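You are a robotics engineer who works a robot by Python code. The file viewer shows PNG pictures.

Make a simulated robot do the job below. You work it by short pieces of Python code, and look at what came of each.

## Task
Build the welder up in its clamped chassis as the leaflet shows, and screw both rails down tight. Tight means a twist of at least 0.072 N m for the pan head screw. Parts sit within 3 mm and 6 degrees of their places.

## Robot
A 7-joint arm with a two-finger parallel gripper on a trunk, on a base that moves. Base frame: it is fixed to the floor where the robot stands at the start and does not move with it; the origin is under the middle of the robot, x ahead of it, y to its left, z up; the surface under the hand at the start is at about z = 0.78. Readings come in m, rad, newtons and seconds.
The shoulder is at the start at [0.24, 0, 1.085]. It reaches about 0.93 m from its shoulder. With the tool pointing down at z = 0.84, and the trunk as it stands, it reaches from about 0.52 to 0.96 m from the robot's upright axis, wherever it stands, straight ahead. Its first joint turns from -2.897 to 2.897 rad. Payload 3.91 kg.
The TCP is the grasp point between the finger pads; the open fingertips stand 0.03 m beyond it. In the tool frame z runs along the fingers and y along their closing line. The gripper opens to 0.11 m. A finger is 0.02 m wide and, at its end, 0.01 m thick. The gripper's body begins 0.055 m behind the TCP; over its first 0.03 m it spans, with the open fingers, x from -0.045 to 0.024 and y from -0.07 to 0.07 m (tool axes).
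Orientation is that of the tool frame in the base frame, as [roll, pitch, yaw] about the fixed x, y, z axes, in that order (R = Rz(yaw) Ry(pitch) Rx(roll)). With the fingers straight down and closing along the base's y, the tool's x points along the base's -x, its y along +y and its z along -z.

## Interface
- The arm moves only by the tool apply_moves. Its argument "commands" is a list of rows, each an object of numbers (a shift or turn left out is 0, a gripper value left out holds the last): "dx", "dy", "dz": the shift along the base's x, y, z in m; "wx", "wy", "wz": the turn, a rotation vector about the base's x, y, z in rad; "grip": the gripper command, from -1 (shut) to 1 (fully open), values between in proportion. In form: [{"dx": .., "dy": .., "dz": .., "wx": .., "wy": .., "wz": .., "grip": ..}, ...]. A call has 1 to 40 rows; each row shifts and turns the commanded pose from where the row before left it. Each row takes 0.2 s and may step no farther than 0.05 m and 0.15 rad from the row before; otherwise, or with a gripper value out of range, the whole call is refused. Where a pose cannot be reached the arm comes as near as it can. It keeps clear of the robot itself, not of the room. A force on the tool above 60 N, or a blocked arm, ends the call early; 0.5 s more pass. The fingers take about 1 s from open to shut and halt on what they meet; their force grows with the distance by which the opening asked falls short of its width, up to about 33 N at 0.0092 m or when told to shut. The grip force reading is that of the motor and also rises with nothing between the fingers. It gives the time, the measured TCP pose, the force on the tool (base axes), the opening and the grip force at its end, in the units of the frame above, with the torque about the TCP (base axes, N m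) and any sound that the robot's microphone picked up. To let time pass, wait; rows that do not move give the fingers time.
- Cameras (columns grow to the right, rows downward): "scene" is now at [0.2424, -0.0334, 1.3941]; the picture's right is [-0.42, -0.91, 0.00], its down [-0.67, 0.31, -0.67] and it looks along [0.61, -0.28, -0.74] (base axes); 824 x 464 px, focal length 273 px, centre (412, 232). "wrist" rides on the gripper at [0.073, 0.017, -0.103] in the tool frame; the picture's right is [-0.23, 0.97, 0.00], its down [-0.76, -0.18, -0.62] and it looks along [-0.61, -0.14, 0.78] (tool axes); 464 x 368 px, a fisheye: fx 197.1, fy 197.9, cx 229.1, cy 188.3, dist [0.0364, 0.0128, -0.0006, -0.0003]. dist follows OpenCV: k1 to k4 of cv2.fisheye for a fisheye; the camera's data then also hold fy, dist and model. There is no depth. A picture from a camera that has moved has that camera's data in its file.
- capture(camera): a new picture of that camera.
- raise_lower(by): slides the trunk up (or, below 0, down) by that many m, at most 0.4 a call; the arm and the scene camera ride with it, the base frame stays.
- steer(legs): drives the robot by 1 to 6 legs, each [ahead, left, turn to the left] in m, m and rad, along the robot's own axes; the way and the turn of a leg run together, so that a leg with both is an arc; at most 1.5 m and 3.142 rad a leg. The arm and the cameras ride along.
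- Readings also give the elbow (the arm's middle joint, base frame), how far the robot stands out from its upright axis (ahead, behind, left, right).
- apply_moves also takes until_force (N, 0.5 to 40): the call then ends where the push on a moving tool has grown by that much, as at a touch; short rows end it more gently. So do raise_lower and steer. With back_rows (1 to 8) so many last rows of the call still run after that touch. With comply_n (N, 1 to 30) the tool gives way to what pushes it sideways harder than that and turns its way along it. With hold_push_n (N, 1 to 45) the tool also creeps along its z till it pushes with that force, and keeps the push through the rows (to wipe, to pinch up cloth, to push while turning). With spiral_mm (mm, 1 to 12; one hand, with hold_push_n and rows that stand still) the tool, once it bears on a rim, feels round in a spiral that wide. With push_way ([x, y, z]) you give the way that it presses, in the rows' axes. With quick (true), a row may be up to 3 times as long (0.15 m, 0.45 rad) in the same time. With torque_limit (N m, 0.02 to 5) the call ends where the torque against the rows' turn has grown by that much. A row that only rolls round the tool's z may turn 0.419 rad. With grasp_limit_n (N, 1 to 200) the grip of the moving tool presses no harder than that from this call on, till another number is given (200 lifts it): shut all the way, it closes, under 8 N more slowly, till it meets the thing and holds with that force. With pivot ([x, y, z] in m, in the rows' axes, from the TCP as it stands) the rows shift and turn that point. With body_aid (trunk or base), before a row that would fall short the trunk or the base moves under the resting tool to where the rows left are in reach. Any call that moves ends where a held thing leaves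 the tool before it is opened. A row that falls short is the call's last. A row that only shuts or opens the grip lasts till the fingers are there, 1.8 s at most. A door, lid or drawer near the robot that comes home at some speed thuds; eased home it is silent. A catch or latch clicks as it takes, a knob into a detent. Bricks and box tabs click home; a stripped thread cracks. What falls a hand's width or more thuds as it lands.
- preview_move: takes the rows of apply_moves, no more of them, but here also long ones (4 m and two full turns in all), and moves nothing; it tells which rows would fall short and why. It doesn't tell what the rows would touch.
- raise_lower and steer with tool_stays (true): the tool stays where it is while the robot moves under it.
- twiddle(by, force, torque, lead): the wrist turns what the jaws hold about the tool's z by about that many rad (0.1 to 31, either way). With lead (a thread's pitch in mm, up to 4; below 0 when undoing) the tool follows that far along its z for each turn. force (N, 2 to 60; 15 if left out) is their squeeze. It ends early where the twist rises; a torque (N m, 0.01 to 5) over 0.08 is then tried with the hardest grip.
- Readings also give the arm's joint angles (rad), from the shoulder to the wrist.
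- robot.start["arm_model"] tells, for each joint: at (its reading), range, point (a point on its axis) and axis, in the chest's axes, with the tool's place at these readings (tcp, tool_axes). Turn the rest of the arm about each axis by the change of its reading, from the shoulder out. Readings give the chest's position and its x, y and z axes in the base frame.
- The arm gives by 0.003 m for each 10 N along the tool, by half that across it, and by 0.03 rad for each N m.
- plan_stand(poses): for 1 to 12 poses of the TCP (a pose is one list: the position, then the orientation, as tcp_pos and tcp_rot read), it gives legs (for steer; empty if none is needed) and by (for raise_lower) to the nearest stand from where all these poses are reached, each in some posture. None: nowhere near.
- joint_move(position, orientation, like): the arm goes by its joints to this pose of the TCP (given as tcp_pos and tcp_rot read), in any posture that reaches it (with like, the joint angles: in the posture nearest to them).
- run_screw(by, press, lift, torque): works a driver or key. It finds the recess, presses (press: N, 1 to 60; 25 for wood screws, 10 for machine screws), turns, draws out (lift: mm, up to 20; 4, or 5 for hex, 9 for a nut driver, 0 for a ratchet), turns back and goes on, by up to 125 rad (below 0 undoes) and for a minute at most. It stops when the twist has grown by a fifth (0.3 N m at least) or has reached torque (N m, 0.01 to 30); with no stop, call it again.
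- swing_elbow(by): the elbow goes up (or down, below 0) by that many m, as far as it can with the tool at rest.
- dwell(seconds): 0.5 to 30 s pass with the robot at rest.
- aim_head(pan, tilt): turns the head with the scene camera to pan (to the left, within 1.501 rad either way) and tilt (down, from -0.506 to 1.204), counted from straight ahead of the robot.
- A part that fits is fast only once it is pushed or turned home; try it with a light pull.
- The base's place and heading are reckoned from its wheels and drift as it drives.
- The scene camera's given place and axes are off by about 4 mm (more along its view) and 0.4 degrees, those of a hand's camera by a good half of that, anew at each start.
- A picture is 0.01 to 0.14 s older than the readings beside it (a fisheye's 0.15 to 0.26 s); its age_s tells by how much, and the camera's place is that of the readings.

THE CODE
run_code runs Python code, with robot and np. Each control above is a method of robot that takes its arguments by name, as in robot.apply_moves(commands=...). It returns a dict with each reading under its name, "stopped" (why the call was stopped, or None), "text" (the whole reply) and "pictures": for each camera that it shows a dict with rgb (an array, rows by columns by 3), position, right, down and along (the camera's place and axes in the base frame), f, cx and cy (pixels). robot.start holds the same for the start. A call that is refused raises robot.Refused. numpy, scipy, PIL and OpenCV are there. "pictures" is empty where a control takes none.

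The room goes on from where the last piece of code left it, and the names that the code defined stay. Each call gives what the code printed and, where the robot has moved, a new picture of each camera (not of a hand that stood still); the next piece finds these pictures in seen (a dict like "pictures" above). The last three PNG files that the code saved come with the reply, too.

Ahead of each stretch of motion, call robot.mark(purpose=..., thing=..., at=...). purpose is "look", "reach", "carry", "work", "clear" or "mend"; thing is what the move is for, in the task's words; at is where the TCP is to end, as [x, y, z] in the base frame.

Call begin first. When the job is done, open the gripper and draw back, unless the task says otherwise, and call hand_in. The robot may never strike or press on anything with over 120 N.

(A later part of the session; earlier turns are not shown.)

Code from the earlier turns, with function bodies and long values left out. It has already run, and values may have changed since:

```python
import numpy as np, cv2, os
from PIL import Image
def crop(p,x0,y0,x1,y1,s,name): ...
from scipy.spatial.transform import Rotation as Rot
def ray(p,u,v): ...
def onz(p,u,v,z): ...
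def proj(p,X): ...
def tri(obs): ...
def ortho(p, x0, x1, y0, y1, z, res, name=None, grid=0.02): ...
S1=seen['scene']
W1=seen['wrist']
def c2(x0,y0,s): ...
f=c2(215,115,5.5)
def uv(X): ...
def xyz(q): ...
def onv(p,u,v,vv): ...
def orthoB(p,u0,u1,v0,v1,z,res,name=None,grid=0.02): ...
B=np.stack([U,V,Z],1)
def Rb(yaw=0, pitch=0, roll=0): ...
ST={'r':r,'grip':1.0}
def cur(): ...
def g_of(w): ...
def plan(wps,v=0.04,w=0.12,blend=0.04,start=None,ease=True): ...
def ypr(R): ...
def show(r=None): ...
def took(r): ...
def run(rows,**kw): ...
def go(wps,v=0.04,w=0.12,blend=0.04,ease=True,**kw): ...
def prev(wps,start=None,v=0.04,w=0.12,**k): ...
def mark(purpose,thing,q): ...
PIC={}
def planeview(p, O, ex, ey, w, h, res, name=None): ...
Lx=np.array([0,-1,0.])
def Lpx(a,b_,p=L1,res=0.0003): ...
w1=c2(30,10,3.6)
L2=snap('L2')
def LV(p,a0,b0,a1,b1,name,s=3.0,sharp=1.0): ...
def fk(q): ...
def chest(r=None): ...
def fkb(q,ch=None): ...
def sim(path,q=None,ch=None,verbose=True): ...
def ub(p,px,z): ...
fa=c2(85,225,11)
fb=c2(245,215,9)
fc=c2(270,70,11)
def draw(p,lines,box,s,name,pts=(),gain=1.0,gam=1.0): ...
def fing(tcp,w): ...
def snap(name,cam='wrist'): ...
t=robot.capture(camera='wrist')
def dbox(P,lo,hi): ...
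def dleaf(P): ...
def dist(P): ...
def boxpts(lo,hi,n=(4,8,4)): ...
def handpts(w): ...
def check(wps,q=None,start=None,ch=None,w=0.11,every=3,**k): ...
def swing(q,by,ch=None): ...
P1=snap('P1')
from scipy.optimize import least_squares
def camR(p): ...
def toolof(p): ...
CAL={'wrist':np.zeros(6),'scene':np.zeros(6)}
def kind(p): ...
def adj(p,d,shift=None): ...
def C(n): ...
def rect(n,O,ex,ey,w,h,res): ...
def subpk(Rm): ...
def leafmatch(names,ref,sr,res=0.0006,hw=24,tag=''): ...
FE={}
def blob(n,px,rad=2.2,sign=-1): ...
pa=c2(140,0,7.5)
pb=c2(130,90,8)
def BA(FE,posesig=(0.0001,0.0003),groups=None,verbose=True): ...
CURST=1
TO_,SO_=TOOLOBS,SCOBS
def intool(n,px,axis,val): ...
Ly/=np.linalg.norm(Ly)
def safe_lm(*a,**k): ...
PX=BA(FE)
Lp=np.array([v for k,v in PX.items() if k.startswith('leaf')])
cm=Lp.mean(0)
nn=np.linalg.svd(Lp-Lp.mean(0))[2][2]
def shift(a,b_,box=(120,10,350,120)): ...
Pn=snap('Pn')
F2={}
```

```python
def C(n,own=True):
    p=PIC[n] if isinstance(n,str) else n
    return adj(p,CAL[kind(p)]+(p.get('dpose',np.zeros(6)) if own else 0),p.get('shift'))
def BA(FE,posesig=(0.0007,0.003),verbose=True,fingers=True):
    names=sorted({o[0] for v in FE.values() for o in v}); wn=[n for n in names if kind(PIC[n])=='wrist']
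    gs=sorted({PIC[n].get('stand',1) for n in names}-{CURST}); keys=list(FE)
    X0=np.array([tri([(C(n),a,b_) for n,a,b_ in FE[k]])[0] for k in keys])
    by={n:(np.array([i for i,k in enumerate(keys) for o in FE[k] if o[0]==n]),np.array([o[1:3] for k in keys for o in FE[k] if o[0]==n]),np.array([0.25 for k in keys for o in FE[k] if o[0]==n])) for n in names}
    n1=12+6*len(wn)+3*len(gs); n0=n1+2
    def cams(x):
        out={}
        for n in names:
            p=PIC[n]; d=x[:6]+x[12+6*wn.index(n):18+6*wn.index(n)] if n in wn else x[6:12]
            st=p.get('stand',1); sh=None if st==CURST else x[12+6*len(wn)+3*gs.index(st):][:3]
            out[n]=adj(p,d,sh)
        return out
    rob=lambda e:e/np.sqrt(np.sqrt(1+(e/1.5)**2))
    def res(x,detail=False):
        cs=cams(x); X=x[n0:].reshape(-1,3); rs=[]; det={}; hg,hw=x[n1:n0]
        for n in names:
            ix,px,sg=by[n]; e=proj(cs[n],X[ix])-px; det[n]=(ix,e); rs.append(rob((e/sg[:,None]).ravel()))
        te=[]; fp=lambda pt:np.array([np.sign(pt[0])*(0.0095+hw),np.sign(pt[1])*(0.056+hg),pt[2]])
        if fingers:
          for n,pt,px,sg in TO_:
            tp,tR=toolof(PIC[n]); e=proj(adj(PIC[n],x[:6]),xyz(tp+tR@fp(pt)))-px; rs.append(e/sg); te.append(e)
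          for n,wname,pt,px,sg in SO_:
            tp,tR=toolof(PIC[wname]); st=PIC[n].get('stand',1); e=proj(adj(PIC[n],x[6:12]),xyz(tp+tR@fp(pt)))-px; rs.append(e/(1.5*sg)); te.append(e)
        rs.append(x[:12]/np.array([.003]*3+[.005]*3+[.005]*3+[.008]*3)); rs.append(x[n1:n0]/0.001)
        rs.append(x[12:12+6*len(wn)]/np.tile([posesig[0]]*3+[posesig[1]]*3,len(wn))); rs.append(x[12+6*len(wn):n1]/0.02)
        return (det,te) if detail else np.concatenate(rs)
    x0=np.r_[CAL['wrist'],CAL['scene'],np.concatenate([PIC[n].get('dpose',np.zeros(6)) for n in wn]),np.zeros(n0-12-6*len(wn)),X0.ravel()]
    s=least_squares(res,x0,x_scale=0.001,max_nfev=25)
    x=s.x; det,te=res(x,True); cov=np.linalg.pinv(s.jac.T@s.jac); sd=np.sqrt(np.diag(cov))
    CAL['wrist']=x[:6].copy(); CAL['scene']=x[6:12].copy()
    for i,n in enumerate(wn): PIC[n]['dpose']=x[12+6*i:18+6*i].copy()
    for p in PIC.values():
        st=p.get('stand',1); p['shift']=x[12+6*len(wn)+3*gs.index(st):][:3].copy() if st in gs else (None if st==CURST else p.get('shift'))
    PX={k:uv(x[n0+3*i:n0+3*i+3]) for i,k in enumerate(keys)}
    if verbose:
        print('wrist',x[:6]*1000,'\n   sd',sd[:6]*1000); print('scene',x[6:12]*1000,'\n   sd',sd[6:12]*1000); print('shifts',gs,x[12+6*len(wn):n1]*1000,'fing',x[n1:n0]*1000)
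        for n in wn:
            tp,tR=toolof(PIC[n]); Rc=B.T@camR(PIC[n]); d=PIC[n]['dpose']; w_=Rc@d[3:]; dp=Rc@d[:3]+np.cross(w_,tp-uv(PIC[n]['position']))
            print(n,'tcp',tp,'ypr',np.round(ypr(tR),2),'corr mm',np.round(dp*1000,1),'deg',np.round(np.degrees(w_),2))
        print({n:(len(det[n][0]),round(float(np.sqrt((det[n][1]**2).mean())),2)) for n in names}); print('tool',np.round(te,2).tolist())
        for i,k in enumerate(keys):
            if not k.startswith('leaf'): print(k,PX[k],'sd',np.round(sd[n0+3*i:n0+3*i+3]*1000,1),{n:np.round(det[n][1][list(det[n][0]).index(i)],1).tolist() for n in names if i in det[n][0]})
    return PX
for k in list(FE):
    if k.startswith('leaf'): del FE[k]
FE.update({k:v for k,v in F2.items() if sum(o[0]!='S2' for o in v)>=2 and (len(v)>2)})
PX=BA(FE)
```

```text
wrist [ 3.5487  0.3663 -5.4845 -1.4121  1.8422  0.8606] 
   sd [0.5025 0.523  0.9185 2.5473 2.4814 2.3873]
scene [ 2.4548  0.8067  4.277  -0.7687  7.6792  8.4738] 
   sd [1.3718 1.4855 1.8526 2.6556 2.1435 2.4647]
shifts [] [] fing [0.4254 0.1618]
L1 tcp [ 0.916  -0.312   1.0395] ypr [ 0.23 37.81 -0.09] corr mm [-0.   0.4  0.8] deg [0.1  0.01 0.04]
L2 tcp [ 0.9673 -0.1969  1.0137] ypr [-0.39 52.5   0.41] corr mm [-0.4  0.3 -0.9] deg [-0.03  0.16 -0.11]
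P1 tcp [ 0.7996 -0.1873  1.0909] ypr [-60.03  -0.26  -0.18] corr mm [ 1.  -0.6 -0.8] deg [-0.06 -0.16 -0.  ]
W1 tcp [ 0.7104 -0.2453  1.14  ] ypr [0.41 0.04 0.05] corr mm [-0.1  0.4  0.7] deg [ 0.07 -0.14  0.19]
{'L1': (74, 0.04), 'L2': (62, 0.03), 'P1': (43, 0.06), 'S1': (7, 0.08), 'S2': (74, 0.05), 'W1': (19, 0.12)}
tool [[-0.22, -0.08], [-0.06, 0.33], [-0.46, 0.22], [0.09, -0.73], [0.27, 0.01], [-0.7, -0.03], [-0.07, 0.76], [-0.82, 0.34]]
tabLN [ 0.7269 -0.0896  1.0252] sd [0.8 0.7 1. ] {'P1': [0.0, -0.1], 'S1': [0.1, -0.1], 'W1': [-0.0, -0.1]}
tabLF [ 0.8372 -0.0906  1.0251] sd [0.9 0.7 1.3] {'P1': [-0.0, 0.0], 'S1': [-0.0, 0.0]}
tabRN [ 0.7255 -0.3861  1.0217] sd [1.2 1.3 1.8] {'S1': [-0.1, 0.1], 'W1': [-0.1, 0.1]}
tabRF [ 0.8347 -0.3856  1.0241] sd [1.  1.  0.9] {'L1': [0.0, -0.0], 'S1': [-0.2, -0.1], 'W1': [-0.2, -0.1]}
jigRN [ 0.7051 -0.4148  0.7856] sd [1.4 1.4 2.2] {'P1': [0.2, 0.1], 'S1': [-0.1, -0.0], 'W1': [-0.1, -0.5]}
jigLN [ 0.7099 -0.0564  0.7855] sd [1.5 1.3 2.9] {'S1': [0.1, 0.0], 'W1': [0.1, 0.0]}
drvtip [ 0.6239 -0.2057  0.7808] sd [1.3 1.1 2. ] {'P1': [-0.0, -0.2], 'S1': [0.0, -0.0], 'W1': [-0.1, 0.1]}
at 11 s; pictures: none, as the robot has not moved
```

```python
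def T3(*obs):
    X,e=tri([(C(n),*px) for n,px in obs]); print(uv(X),[x.tolist() for x in e]); return uv(X)
def Zp(n,px,z): return uv(onz(C(n),*px,z))
qa=c2(185,5,15); qb=c2(255,245,13); qc=c2(270,75,15)
T3(('P1',qa(100,735)),('S1',qb(672,682)),('W1',qc(378,348)))
T3(('P1',qa(180,420)),('S1',qb(453,733)),('W1',qc(627,338)))
T3(('P1',qa(1133,1040)),('S1',qb(570,190)))
T3(('P1',qa(1240,720)),('S1',qb(378,243)))
print('floor'); T3(('P1',qa(1050,975)),('S1',qb(655,392)))
print('pins')
T3(('P1',pa(443,472)),('S1',fb(742,905)),('W1',fc(42,228)))
T3(('P1',pa(808,582)),('S1',fb(667,610)),('W1',fc(90,650)))
T3(('P1',pb(388,530)),('S1',f(1084,922)),('W1',w1(547,358)))
T3(('P1',pb(700,608)),('S1',f(1004,768)),('W1',w1(590,487)))
print('fan')
for px in [(725,750),(565,1110),(430,1140)]: print('bottom',Zp('S1',fa(*px),0.78))
print([Zp('S1',fa(*px),0.872) for px in [(422,535),(212,920),(60,945),(290,550)]])
def box(c,sz,yaw=0,R=None):
    R=Rot.from_euler('z',yaw,degrees=True).as_matrix() if R is None else R
    P=lambda i,j,k:np.array(c)+R@(np.array([i,j,k])*np.array(sz)/2)
    L=[[P(-1,-1,k),P(1,-1,k),P(1,1,k),P(-1,1,k),P(-1,-1,k)] for k in (-1,1)]
    return L+[[P(i,j,-1),P(i,j,1)] for i in (-1,1) for j in (-1,1)]
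draw(C('W1'),box([0.945,0.262,0.826],[.092,.025,.092],-10),(380,120,440,185),14,'a.png',gain=1.5);
```

```text
[ 0.7318 -0.1259  0.9045] [[-0.31, -0.46], [0.16, 0.11], [-0.12, 0.47]]
[ 0.7327 -0.0962  0.9104] [[-0.25, -0.45], [0.42, 0.12], [0.12, 0.46]]
[ 0.8319 -0.1271  0.9061] [[-0.01, 0.18], [-0.1, 0.07]]
[ 0.8305 -0.0963  0.9102] [[-0.1, 0.78], [-0.5, 0.24]]
floor
[ 0.8302 -0.1253  0.8491] [[0.02, -0.33], [0.22, -0.14]]
pins
[ 0.7335 -0.1443  0.8057] [[0.19, 0.03], [0.05, -0.2], [0.04, -0.33]]
[ 0.8281 -0.1454  0.8051] [[0.07, -0.25], [0.02, -0.2], [-0.15, -0.14]]
[ 0.7321 -0.3554  0.8028] [[0.01, 0.1], [0.15, -0.06], [0.24, -0.1]]
[ 0.8268 -0.3556  0.8044] [[0.15, 0.4], [-0.02, 0.07], [0.17, -0.28]]
fan
bottom [0.9936 0.2469 0.78  ]
bottom [0.9081 0.2636 0.78  ]
bottom [0.9122 0.2878 0.78  ]
[array([0.989 , 0.2434, 0.872 ]), array([0.903 , 0.2599, 0.872 ]), array([0.9087, 0.2841, 0.872 ]), array([0.996 , 0.2671, 0.872 ])]
at 11 s; pictures: a.png
```

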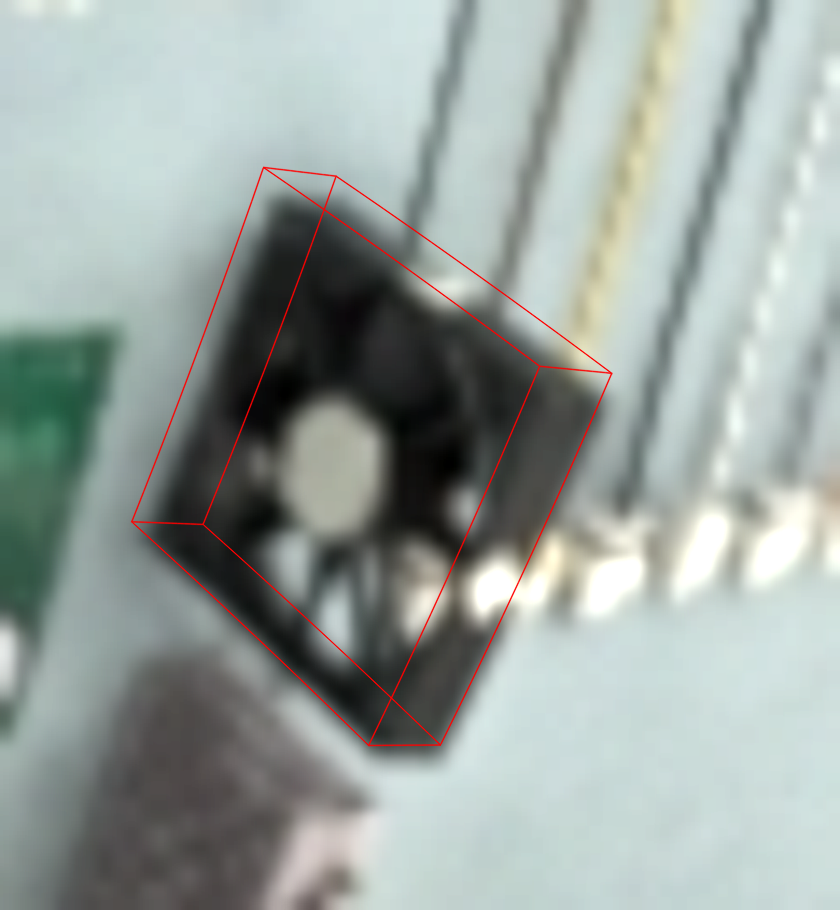

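```python
def sync(n=None):
    # rest pose from a fresh hand picture
    p=snap(n or '_'); ST['pose']=toolof(p); ST['pose_r']=ST['r']['time']; return p
def cur():
    r=ST['r']
    if ST.get('pose_r')==r['time']: return ST['pose']
    return uv(np.array(r['tcp_pos'])), B.T@Rot.from_euler('xyz',r['tcp_rot']).as_matrix()
ST['cmd']=None
def go(wps,v=0.04,w=0.12,blend=0.04,ease=True,**kw):
    rows,path=plan(wps,v,w,blend,ease=ease,start=ST['cmd']); r=run(rows,**kw)
    ST['cmd']=None if (r['stopped'] or 'out of reach' in r['text'] or any(k in kw for k in('hold_push_n','comply_n','spiral_mm'))) else path[-1]
    if ST['cmd'] is not None:
        p,R=cur(); print('   reading - aim mm',np.round((p-path[-1][0])*1000,1),'deg',np.round(np.degrees(Rot.from_matrix(R@path[-1][1].T).as_rotvec()),2))
    return r
ST['cmd']=(np.array([0.7998,-0.1875,1.0902]),Rb(-60,-0.15,-0.1))
Rf=Rb(-101.5,-20); fanc=np.array([0.950,0.265,0.87])
gf=fanc+[0,-0.002,-0.0125]-0.0175*Rf[:,2]; print(gf)
wp=[([0.82,0.0,1.11],Rb(-85,-10)),(gf+[-0.01,-0.02,0.12],Rf),(gf+[0,0,0.055],Rf)]
check(wp+[(gf,Rf)],every=0)
mark("reach","fan",gf)
go(wp)
F1=sync('F1')
draw(C('F1'),box([0.950,0.265,0.825],[.09,.025,.09],-11.5),(110,20,350,220),6,'a.png',gain=1.3,gam=0.8);
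```

```text
[0.9488 0.2571 0.8739]
rows 17 min {'up': 0.042, 'fore': 0.047, 'wrist': 0.15, 'fing': 0.043, 'body': 0.125, 'cam': 0.158} maxerr 0.0001 qend [-0.04  1.76 -1.93  1.15 -1.15  0.99 -0.28] el [ 0.754 -0.116  1.141]
t 14.2 tcp [0.9472 0.2571 0.9301] ypr [-101.39  -19.88   -0.21] F [-0.2 -1.4  0. ] T [-0.01 -0.    0.02] w 0.1101 ff 0.0 stop None
   q [-0.005, 1.658, -1.6, 1.143, -1.398, 1.241, -0.229] elbow [ 0.7565 -0.1276  1.1182] trunk [-0.6, 0.082]
   >> joints allow a turn about the tool's z of: [3.316, -2.793]
   reading - aim mm [-1.7 -0.1  1.2] deg [-0.08  0.21  0.18]
at 14 s; pictures: scene, wrist, a.png
```

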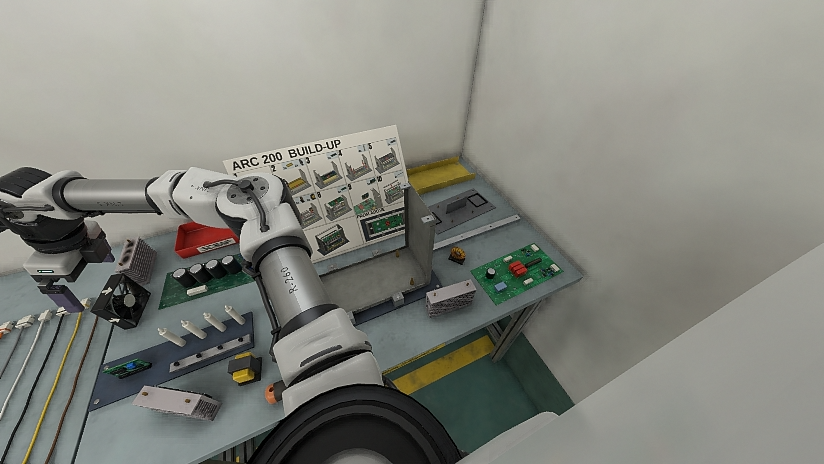

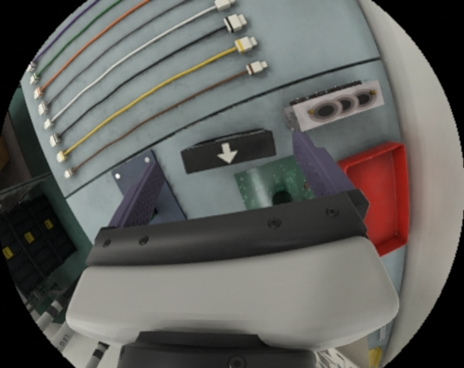

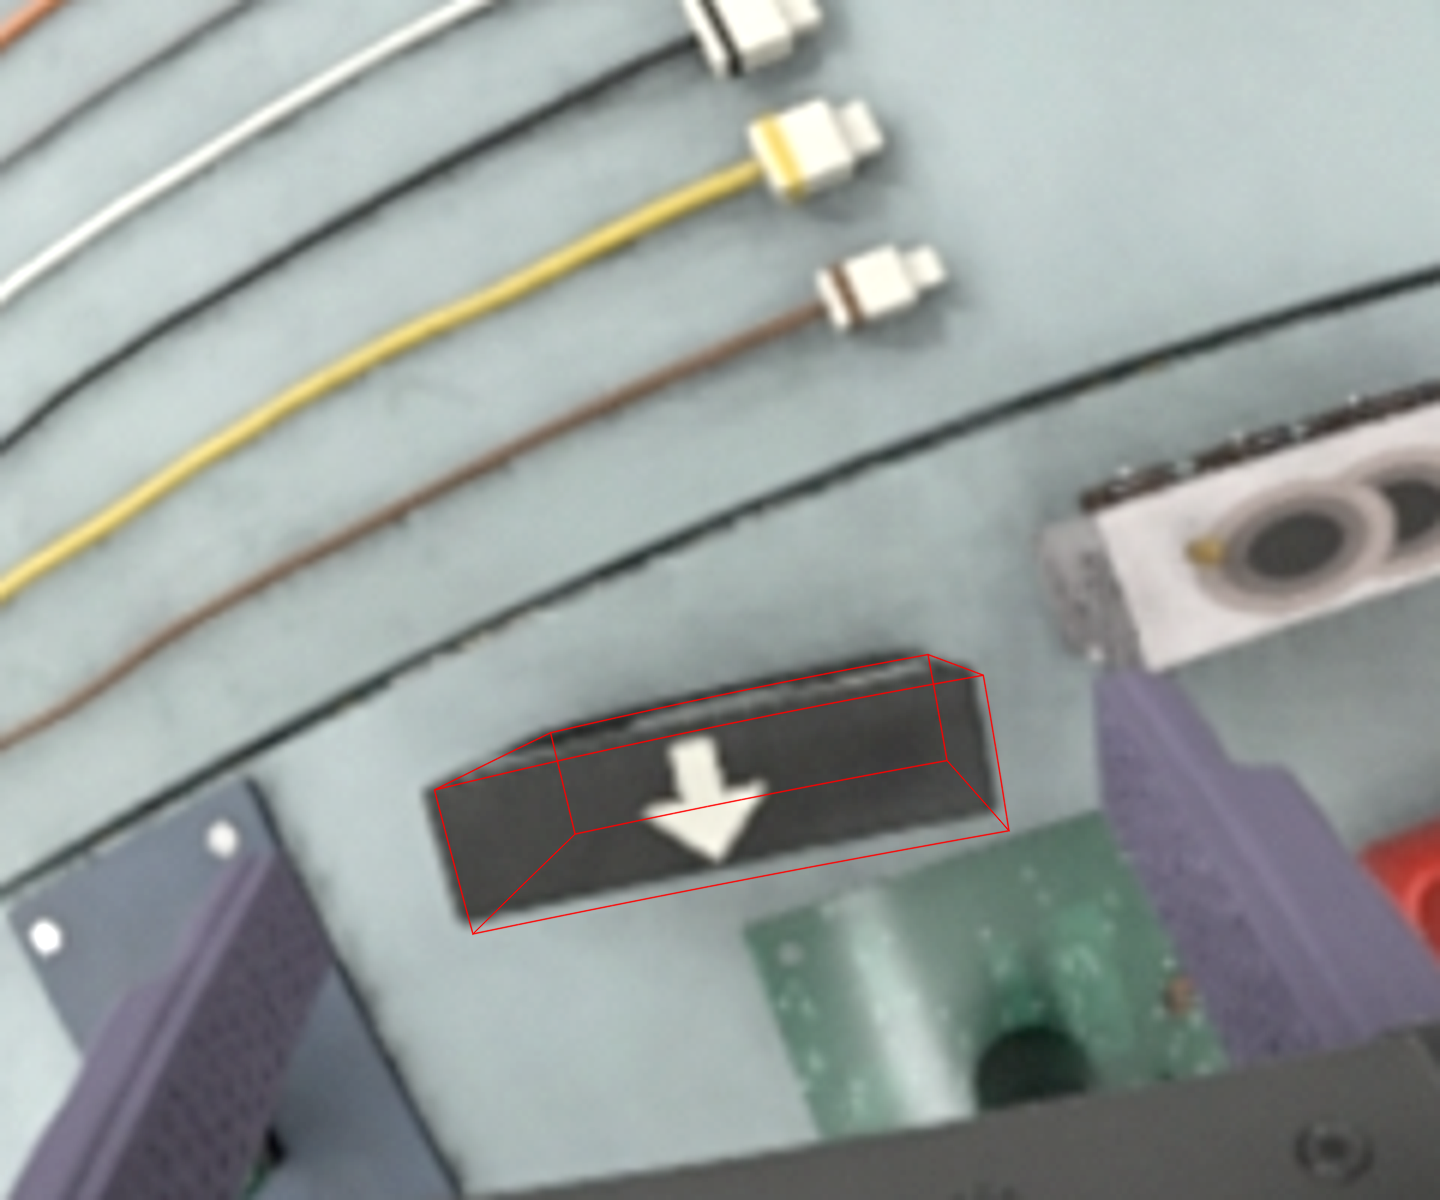

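```python
ca=c2(110,20,6)
for z in (0.868,0.87,0.872):
    Pq=np.array([Zp('F1',ca(*px),z) for px in [(424,790),(465,922),(997,812),(973,672)]])
    print(z,Pq.mean(0),np.linalg.norm(Pq-np.roll(Pq,-1,0),axis=1),np.degrees(np.arctan2(*((Pq[2]+Pq[3]-Pq[0]-Pq[1])[[1,0]]))))
mark("reach","fan",gf)
took(robot.swing_elbow(by=0.08))
fanc=np.array([0.9485,0.2665,0.87]); gf=fanc+[0,-0.002,-0.0125]-0.0175*Rf[:,2]
check([(gf,Rf)],every=0)
```

```text
0.868 [0.9487 0.2667 0.868 ] [0.0234 0.0903 0.0227 0.0912] -11.053059184696394
0.87 [0.949  0.2669 0.87  ] [0.0231 0.0894 0.0225 0.0903] -11.053059184696378
0.872 [0.9493 0.2672 0.872 ] [0.0229 0.0884 0.0222 0.0893] -11.05305918469638
t 15.5 tcp [0.9472 0.2567 0.9292] ypr [-101.5   -20.     -0.09] F [ 1.1 -0.7  0. ] T [ 0.05 -0.    0.01] w 0.1101 ff 0.1 stop None
   q [-0.075, 1.925, -2.053, 1.147, -0.909, 0.986, -0.353] elbow [ 0.7364 -0.1062  1.1975] trunk [-0.6, 0.082]
rows 3 min {'up': 0.066, 'fore': 0.071, 'wrist': 0.204, 'fing': 0.254, 'body': 0.196, 'cam': 0.293} maxerr 0.0000 qend [-0.09  1.85 -2.1   1.15 -0.95  0.9  -0.34] el [ 0.745 -0.102  1.169]
at 15 s; pictures: scene, wrist
```

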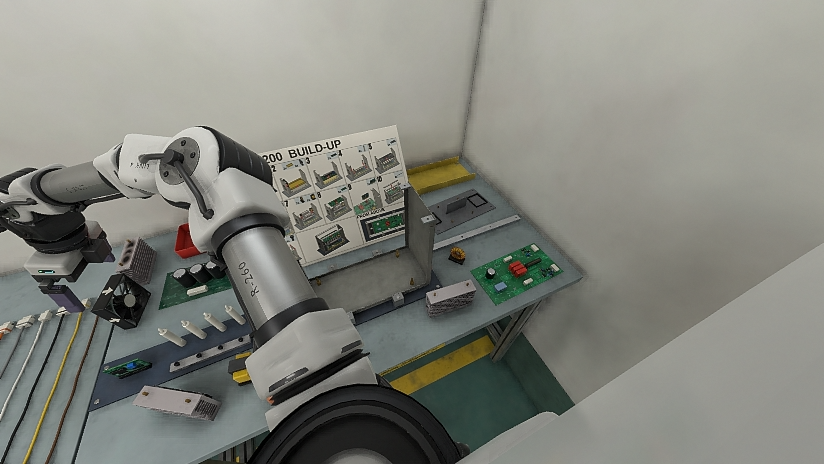

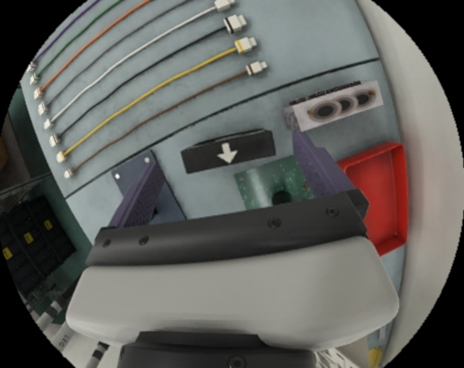

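```python
def grip(g,**kw):
    return run([dict(grip=float(g))],**kw)
Rf=Rb(-101.1,-20); gf=np.array([0.9493,0.2668,0.87])+[0,-0.002,-0.0125]-0.0175*Rf[:,2]
mark("reach","fan",gf)
go([(gf,Rf)],v=0.025)
grip(-1,grasp_limit_n=20)
F2_=sync('F2')
draw(C('F2'),box([0.949,0.267,0.825],[.09,.025,.09],-11.1),(110,60,350,240),6,'a.png',gain=1.3,gam=0.8);
```

```text
t 16.7 tcp [0.9477 0.2575 0.8743] ypr [-101.39  -19.88   -0.21] F [-1.4 -0.1 -0.3] T [-0.01 -0.01 -0.03] w 0.1101 ff 0.1 stop None
   q [-0.089, 1.847, -2.089, 1.147, -0.958, 0.913, -0.346] elbow [ 0.7475 -0.103   1.1698] trunk [-0.6, 0.082]
   >> joints allow a turn about the tool's z of: [3.491, -2.618]
   reading - aim mm [-0.4 -1.4  0.4] deg [-0.08  0.21 -0.22]
t 18.1 tcp [0.9476 0.2575 0.8739] ypr [-101.39  -19.94   -0.09] F [ 0.9  0.1 -0.5] T [-0.    0.02  0.03] w 0.092 ff 18.3 stop None
   q [-0.089, 1.847, -2.089, 1.147, -0.958, 0.911, -0.344] elbow [ 0.7475 -0.103   1.1698] trunk [-0.6, 0.082]
   >> mean force: [-0.11, -0.11, 0.17]
   >> joints allow a turn about the tool's z of: [3.491, -2.618]
at 18 s; pictures: scene, wrist, a.png
```

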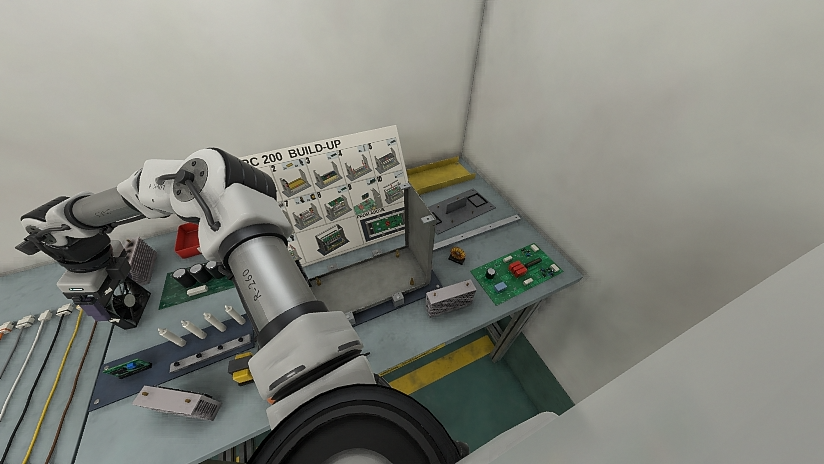

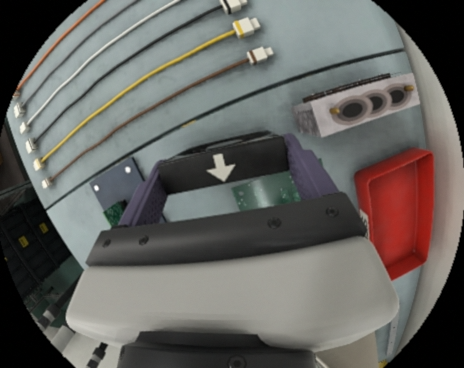

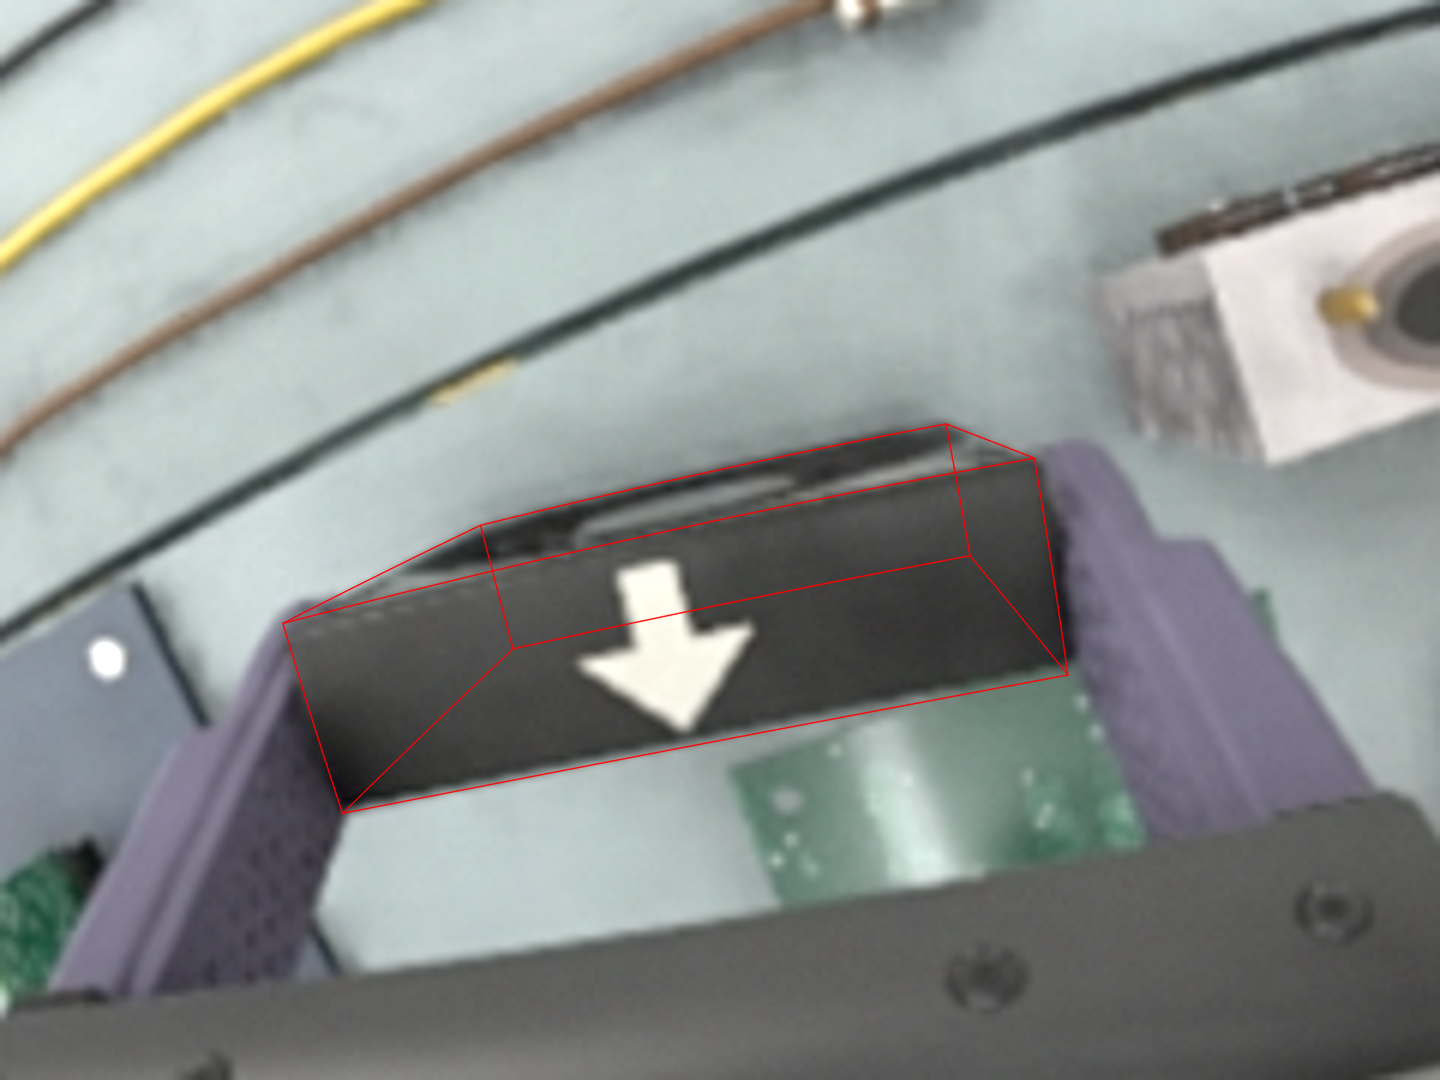

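```python
def Rz(d): return Rot.from_euler('z',d,degrees=True).as_matrix()
def hold(n,pos,R):
    p=PIC[n]; tp,tR=toolof(adjtool(p)); ST['held']=(tR.T@(np.array(pos)-tp),tR.T@R); return ST['held']
def adjtool(p):
    # the picture with its own pose correction but the nominal mount
    d=p.get('dpose'); 
    if d is None and p.get('shift') is None: return p
    c=C(p); Rc=camR(c)@Rot.from_rotvec(CAL['wrist'][3:]).as_matrix().T; q=dict(p)
    q.update(position=c['position']-Rc@CAL['wrist'][:3],right=Rc[:,0],down=Rc[:,1],along=Rc[:,2]); return q
def tool_for(pos,R):
    hp,hR=ST['held']; tR=R@hR.T; return np.array(pos)-tR@hp,tR
def part_at(n):
    tp,tR=toolof(adjtool(PIC[n])); hp,hR=ST['held']; return tp+tR@hp,tR@hR
print(hold('F2',[0.9495,0.2672,0.824],Rz(-11.2)))
CY=-0.35
pock=np.array([0.7817,-0.1113,0.907])
tf=lambda dv,zb:tool_for([pock[0],pock[1]+dv,zb+0.046],Rz(CY))
p0=ST['cmd'][0]
wp=[(p0+[0,0,0.08],Rf),([0.88,0.10,1.15],Rb(-95,-20)),(tf(-0.03,1.06)[0],tf(0,1)[1]),tf(-0.02,0.93),tf(0,0.917)]
check(wp,every=0,w=0.092,blend=0.03); print(tf(0,0.917)[0],ypr(tf(0,1)[1]))
mark("carry","fan",tf(0,0.85)[0])
go(wp,blend=0.03)
F3=sync('F3')
pp,pR=part_at('F3'); print(pp)
pk=[(L,(0,255,0)) for L in box([pock[0],pock[1],0.8785],[.099,.0305,.057],CY)]
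draw(C('F3'),box(pp,[.092,.025,.092],R=pR)+pk,(110,80,350,240),6,'a.png',gain=1.8,gam=0.8,pts=[PX['tabLN'],PX['tabLF']]);
```

```text
(array([-0.0097, -0.0001,  0.0499]), array([[ 0.004 ,  0.9397,  0.342 ],
       [ 1.    , -0.0026, -0.0045],
       [-0.0033,  0.342 , -0.9397]]))
rows 21 min {'up': 0.071, 'fore': 0.078, 'wrist': 0.07, 'fing': 0.0, 'body': 0.05, 'cam': 0.091} maxerr 0.0003 qend [ 1.21  1.91 -1.4   2.16 -0.99  1.23 -0.63] el [ 0.554 -0.47   1.212]
[ 0.782  -0.1193  1.0132] [-90.5959 -20.0004  -0.2754]
t 22.8 tcp [ 0.7825 -0.1202  1.0124] ypr [-90.79 -19.88  -0.21] F [-0.9 -0.  -1.5] T [ 0.   -0.04  0.  ] w 0.092 ff 18.8 stop None
   q [1.136, 1.606, -1.243, 2.159, -1.189, 1.517, -0.478] elbow [ 0.5846 -0.4783  1.1076] trunk [-0.6, 0.082]
   >> joints allow a turn about the tool's z of: [2.618, -2.618]
   reading - aim mm [ 0.6 -0.9 -0.8] deg [-0.12 -0.06 -0.22]
[ 0.7811 -0.1128  0.9623]
at 23 s; pictures: scene, wrist, a.png
```

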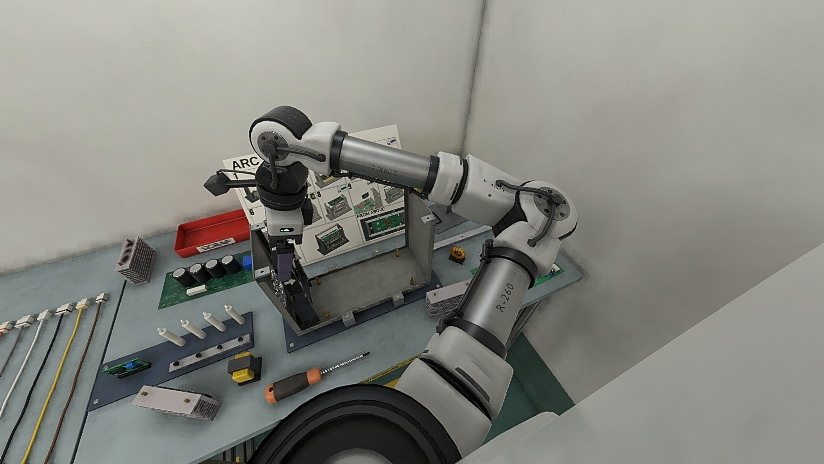

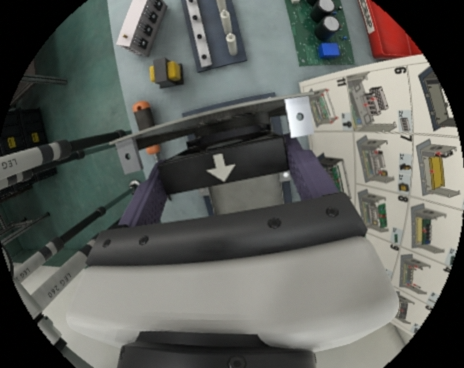

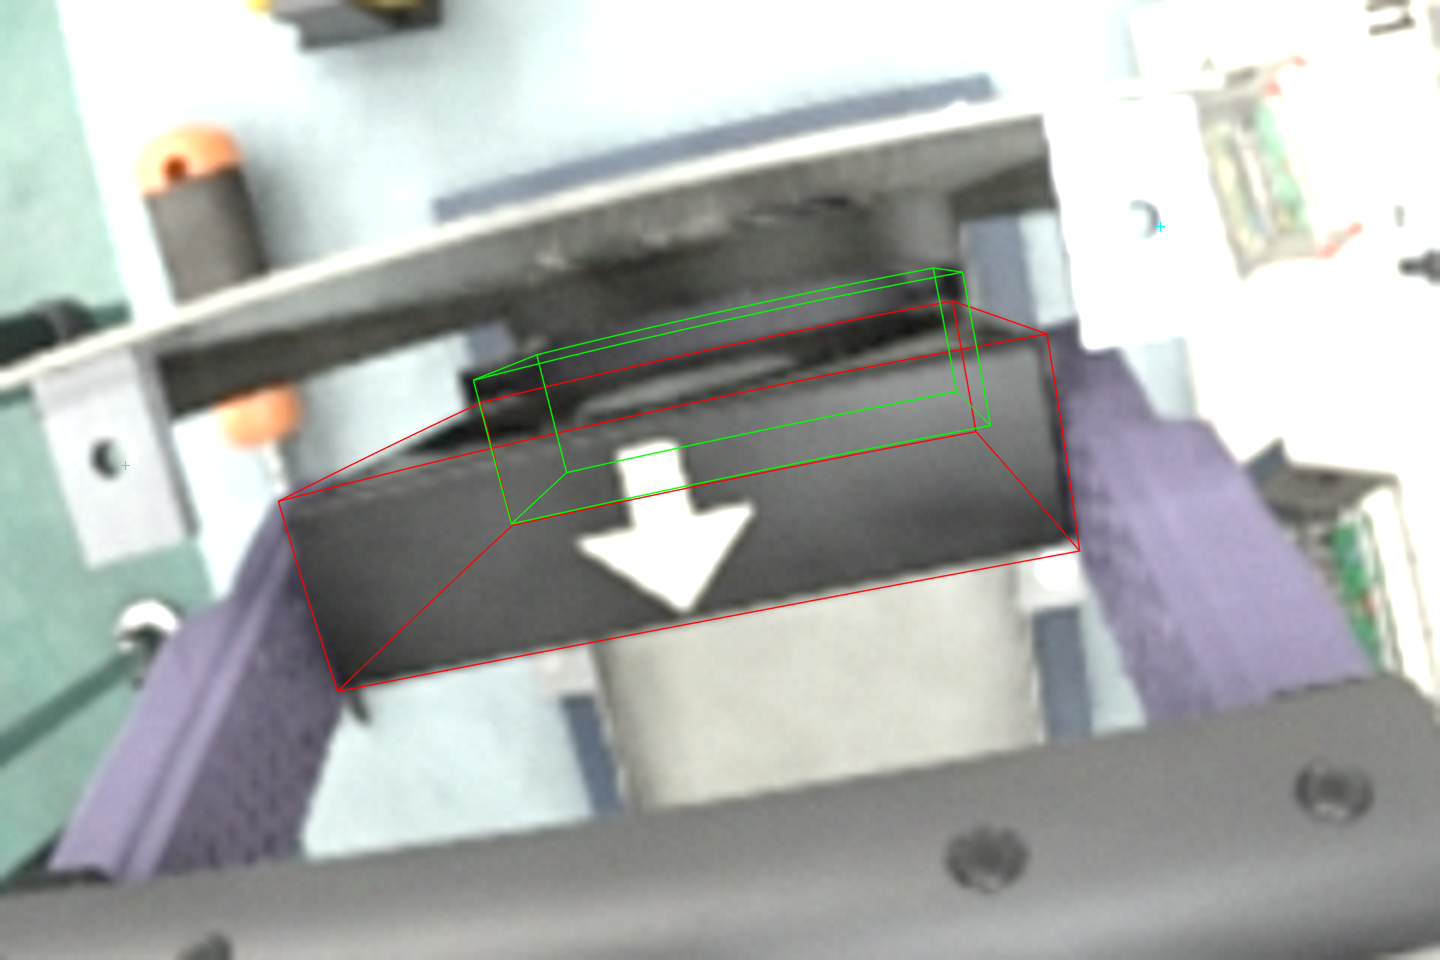

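```python
def leafobs(n,res=0.0006,hw=22,sr=10,thr=0.88):
    out={}; bl=lambda im:cv2.GaussianBlur(im,(0,0),2.0)-cv2.GaussianBlur(im,(0,0),12)
    for k in FE:
        if not k.startswith('leaf'): continue
        ref=FE[k][0][0]; m=hw+sr+10; O=PX[k]-m*res*(Lx+Ly)
        d=xyz(PX[k])-C(n)['position']
        if d@C(n)['along']<0.02: continue
        A,ma,_=rect(ref,O,Lx,Ly,(2*m+0.5)*res,(2*m+0.5)*res,res); Bq,mb,_=rect(n,O,Lx,Ly,(2*m+0.5)*res,(2*m+0.5)*res,res)
        if mb[10:-10,10:-10].min()==0: continue
        pk=subpk(cv2.matchTemplate(bl(Bq)[10:-10,10:-10],bl(A)[m-hw:m+hw+1,m-hw:m+hw+1],cv2.TM_CCOEFF_NORMED))
        if pk is None or pk[2]<thr: continue
        out[k]=proj(C(n),xyz(PX[k]+(pk[0]-sr)*res*Lx+(pk[1]-sr)*res*Ly))
    return out
def locate(n,extra={},leaf=True,sig=(0.0009,0.003),add=True):
    p=PIC[n]; p['dpose']=np.zeros(6); ob=leafobs(n) if leaf else {}; nl=len(ob); ob.update(extra)
    ks=list(ob); X=xyz(np.array([PX[k] for k in ks])); px=np.array([ob[k] for k in ks]); sg=np.array([0.25*max(1,np.sqrt(nl/10)) if k.startswith('leaf') else 0.25 for k in ks])
    rob=lambda e:e/np.sqrt(np.sqrt(1+(e/1.5)**2))
    fn=lambda d:np.r_[rob(((proj(adj(p,CAL['wrist']+d,p.get('shift')),X)-px)/sg[:,None]).ravel()),d/np.array([sig[0]]*3+[sig[1]]*3)]
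    s=least_squares(fn,np.zeros(6),x_scale=1e-3); p['dpose']=s.x; e=proj(C(n),X)-px
    a=toolof(p); b_=toolof(adjtool(p))
    print(n,'leaf',nl,'rms %.2f'%np.sqrt((e[:nl]**2).mean() if nl else 0),{k:np.round(x,2).tolist() for k,x in zip(ks[nl:],e[nl:])})
    print('   tool',b_[0],np.round(ypr(b_[1]),2),'corr mm',np.round((b_[0]-a[0])*1000,1),'deg',np.round(np.degrees(Rot.from_matrix(b_[1]@a[1].T).as_rotvec()),2), '' if ST['cmd'] is None else ('true-aim mm',np.round((b_[0]-ST['cmd'][0])*1000,1),np.round(np.degrees(Rot.from_matrix(b_[1]@ST['cmd'][1].T).as_rotvec()),2)))
    if add:
        for k,ee in zip(ks,e):
            if k in FE and np.linalg.norm(ee)<1.0 or (k in FE and k in extra): FE[k]=[o for o in FE[k] if o[0]!=n]+[(n,*ob[k])]
    return b_
locate('F3',add=False)
pp,pR=part_at('F3'); print(pp)
def circ(c,r,R=np.eye(3)): t=np.linspace(0,2*np.pi,17); return np.array(c)+(r*np.stack([np.cos(t),np.sin(t),0*t],1))@R.T
a=draw(C('F3'),[circ(PX['tabLN'],0.002)],(112,132,144,178),16,None); b_=draw(C('F3'),[circ(PX['tabLF'],0.002)],(284,94,316,140),16,None)
Image.fromarray(np.hstack([a,b_])).save('b.png')
draw(C('F3'),box(pp,[.092,.025,.092],R=pR)[:1]+pk[1:2],(170,110,290,170),12,'a.png',gain=2.8,gam=0.8);
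```

```text
F3 leaf 26 rms 0.10 {}
   tool [ 0.7827 -0.1213  1.0118] [-90.68 -19.71  -0.13] corr mm [ 1.3 -0.7 -0.8] deg [-0.12 -0.08  0.06] ('true-aim mm', array([ 0.7, -2. , -1.5]), array([-0.29, -0.13, -0.14]))
[ 0.7825 -0.1136  0.9615]
at 23 s; pictures: b.png, a.png
```

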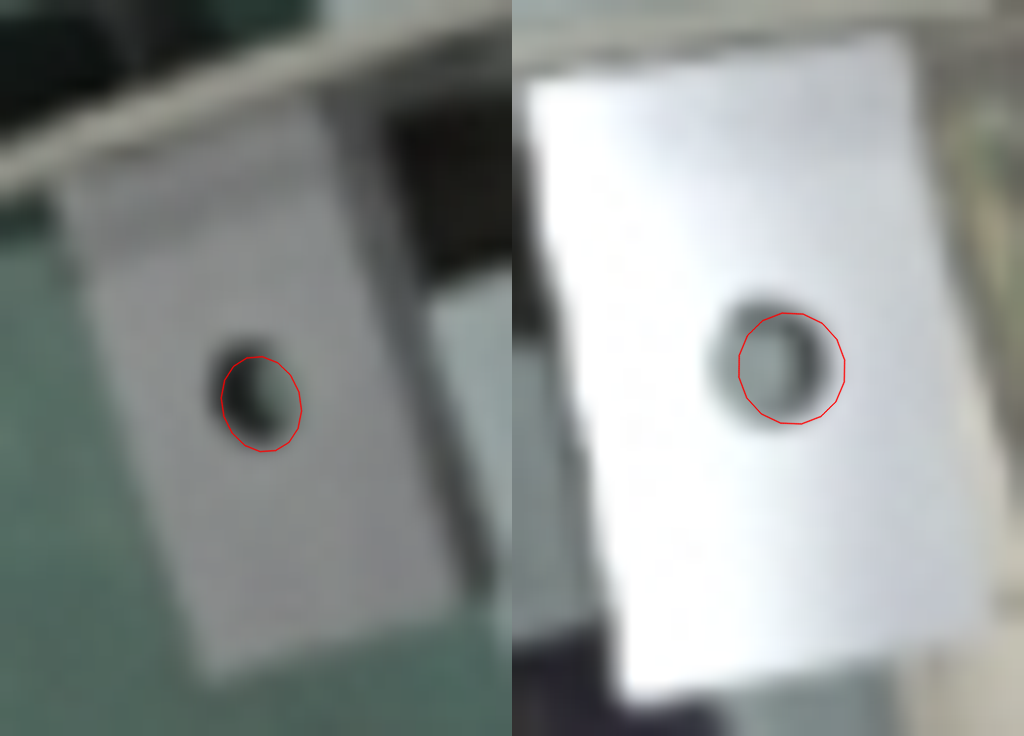

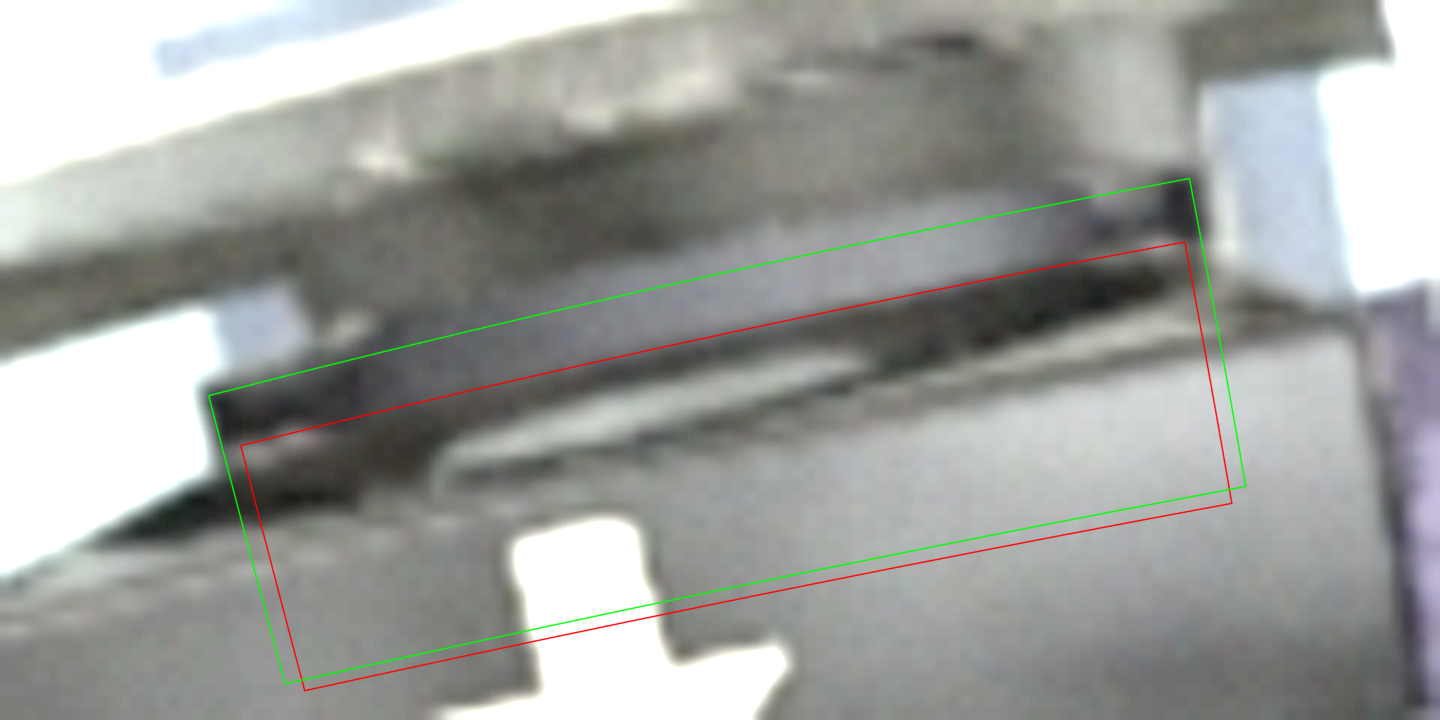

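```python
locate('F3',{'tabLN':c2(112,132,16)(252,392),'tabLF':c2(284,94,16)(258,362)})
def setE(n):
    tp,tR=toolof(adjtool(PIC[n])); cp,cR=ST['cmd']; ST['E']=(tp-cp,tR@cR.T); print('E',np.round(ST['E'][0]*1000,1),np.round(np.degrees(Rot.from_matrix(ST['E'][1]).as_rotvec()),2))
def aim(pr): return pr[0]-ST['E'][0],ST['E'][1].T@pr[1]
setE('F3'); print(part_at('F3')[0])
mark("carry","fan",tf(0,0.85)[0])
go([aim(tf(0,0.912)),aim(tf(0,0.842))],v=0.008,blend=0.002,ease=False,until_force=4)
F4=sync('F4'); locate('F4',add=False); print(part_at('F4')[0]-[0,0,0.046])
```

```text
F3 leaf 26 rms 0.09 {'tabLN': [0.03, 0.12], 'tabLF': [0.19, -0.08]}
   tool [ 0.7833 -0.1217  1.012 ] [-90.67 -19.75  -0.32] corr mm [ 1.9 -1.1 -0.5] deg [-0.07  0.09  0.13] ('true-aim mm', array([ 1.3, -2.5, -1.2]), array([-0.25,  0.04, -0.06]))
E [ 1.3 -2.5 -1.2] [-0.25  0.04 -0.06]
[ 0.783  -0.114   0.9618]
t 25.8 tcp [ 0.7798 -0.1186  0.9611] ypr [-90.62 -20.45   0.21] F [ 2.1 -0.6 -0.9] T [-0.07 -0.17 -0.14] w 0.092 ff 18.2 stop stopped in row 9: the force on the tool changed by as much as was asked; the commanded pose now lies on the row's line, as far along as the tool got
   q [1.159, 1.536, -1.353, 2.21, -1.3, 1.45, -0.489] elbow [ 0.5764 -0.4825  1.0834] trunk [-0.6, 0.083]
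   >> joints allow a turn about the tool's z of: [3.665, -2.443]
   >> stopped in row 9: the force on the tool changed by as much as was asked; the commanded pose now lies on the row's line, as far along as the tool got
F4 leaf 18 rms 0.10 {}
   tool [ 0.781  -0.1186  0.9604] [-90.63 -20.35   0.09] corr mm [ 1.5 -0.5 -1.1] deg [ 0.02 -0.04 -0.02] 
[ 0.7811 -0.1103  0.8642]
at 26 s; pictures: scene, wrist
```

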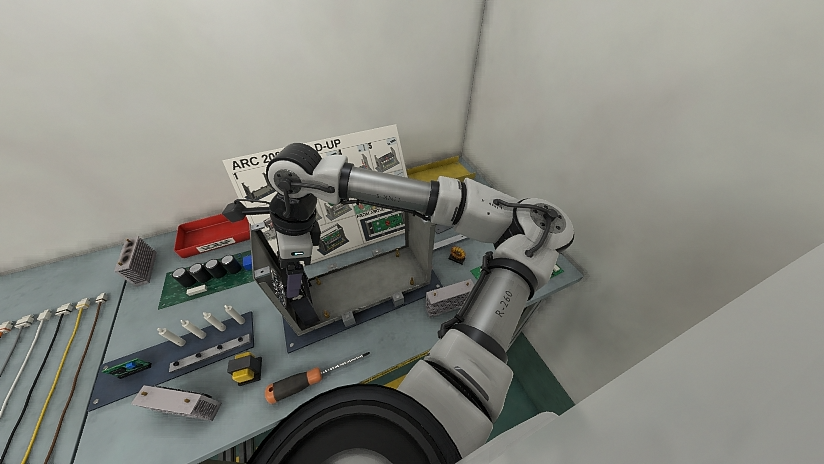

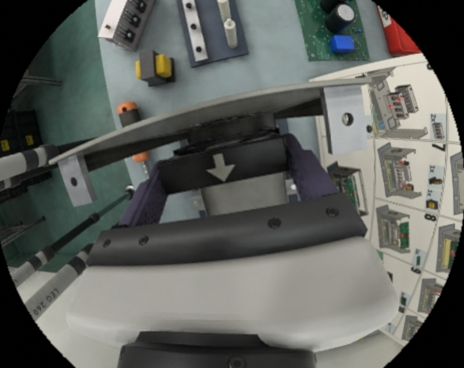

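```python
def rel(d,w_=(0,0,0),n=1,g=None):
    dp=B@np.array(d,float)/n; dw=B@np.radians(np.array(w_,float))/n
    row=dict(dx=float(dp[0]),dy=float(dp[1]),dz=float(dp[2]),wx=float(dw[0]),wy=float(dw[1]),wz=float(dw[2]))
    if g is not None: row['grip']=float(g)
    return [dict(row) for _ in range(n)]
mark("carry","fan",[0.781,-0.118,0.946])
run(rel([0.0008,-0.0003,-0.002],[0,0,-0.3])+rel([0,0,-0.02],n=5),until_force=6); ST['cmd']=None
F5=sync('F5'); locate('F5',add=False); print(part_at('F5')[0]-[0,0,0.046])
```

```text
t 27.5 tcp [ 0.7799 -0.1181  0.9481] ypr [-90.96 -20.34  -0.21] F [ 0.5 -2.4 -0.1] T [-0.07 -0.07 -0.05] w 0.092 ff 18.2 stop stopped in row 6: the force on the tool changed by as much as was asked; the commanded pose now lies on the row's line, as far along as the tool got
   q [1.161, 1.524, -1.384, 2.215, -1.328, 1.436, -0.487] elbow [ 0.5762 -0.4798  1.0727] trunk [-0.6, 0.083]
   >> joints allow a turn about the tool's z of: [3.665, -2.443]
   >> stopped in row 6: the force on the tool changed by as much as was asked; the commanded pose now lies on the row's line, as far along as the tool got
F5 leaf 11 rms 0.05 {}
   tool [ 0.7814 -0.1183  0.9474] [-90.97 -20.3   -0.14] corr mm [ 1.1 -0.6 -0.2] deg [-0.01 -0.09 -0.05] 
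[ 0.7813 -0.1101  0.8512]
at 27 s; pictures: scene, wrist
```

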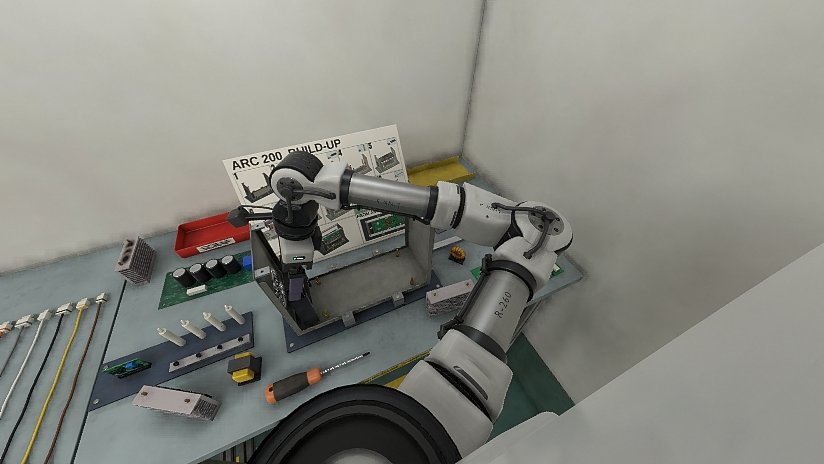

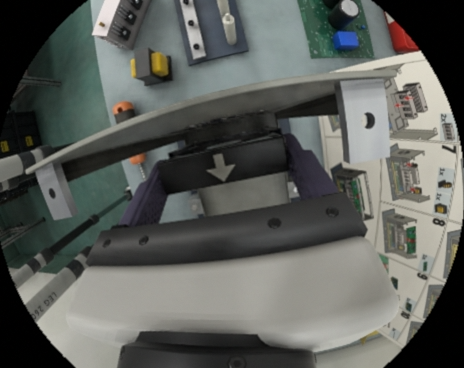

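```python
S4=snap('S4','scene')
orthoB(C('S1'),0.78,1.25,-0.85,-0.40,0.779,0.0004,'a.png',0.05)
draw(C('S1'),[],(400,145,485,205),16,'b.png')
draw(C('L1'),[],(40,90,140,170),13,'c.png');
```

```text
at 27 s; pictures: a.png, b.png, c.png
```

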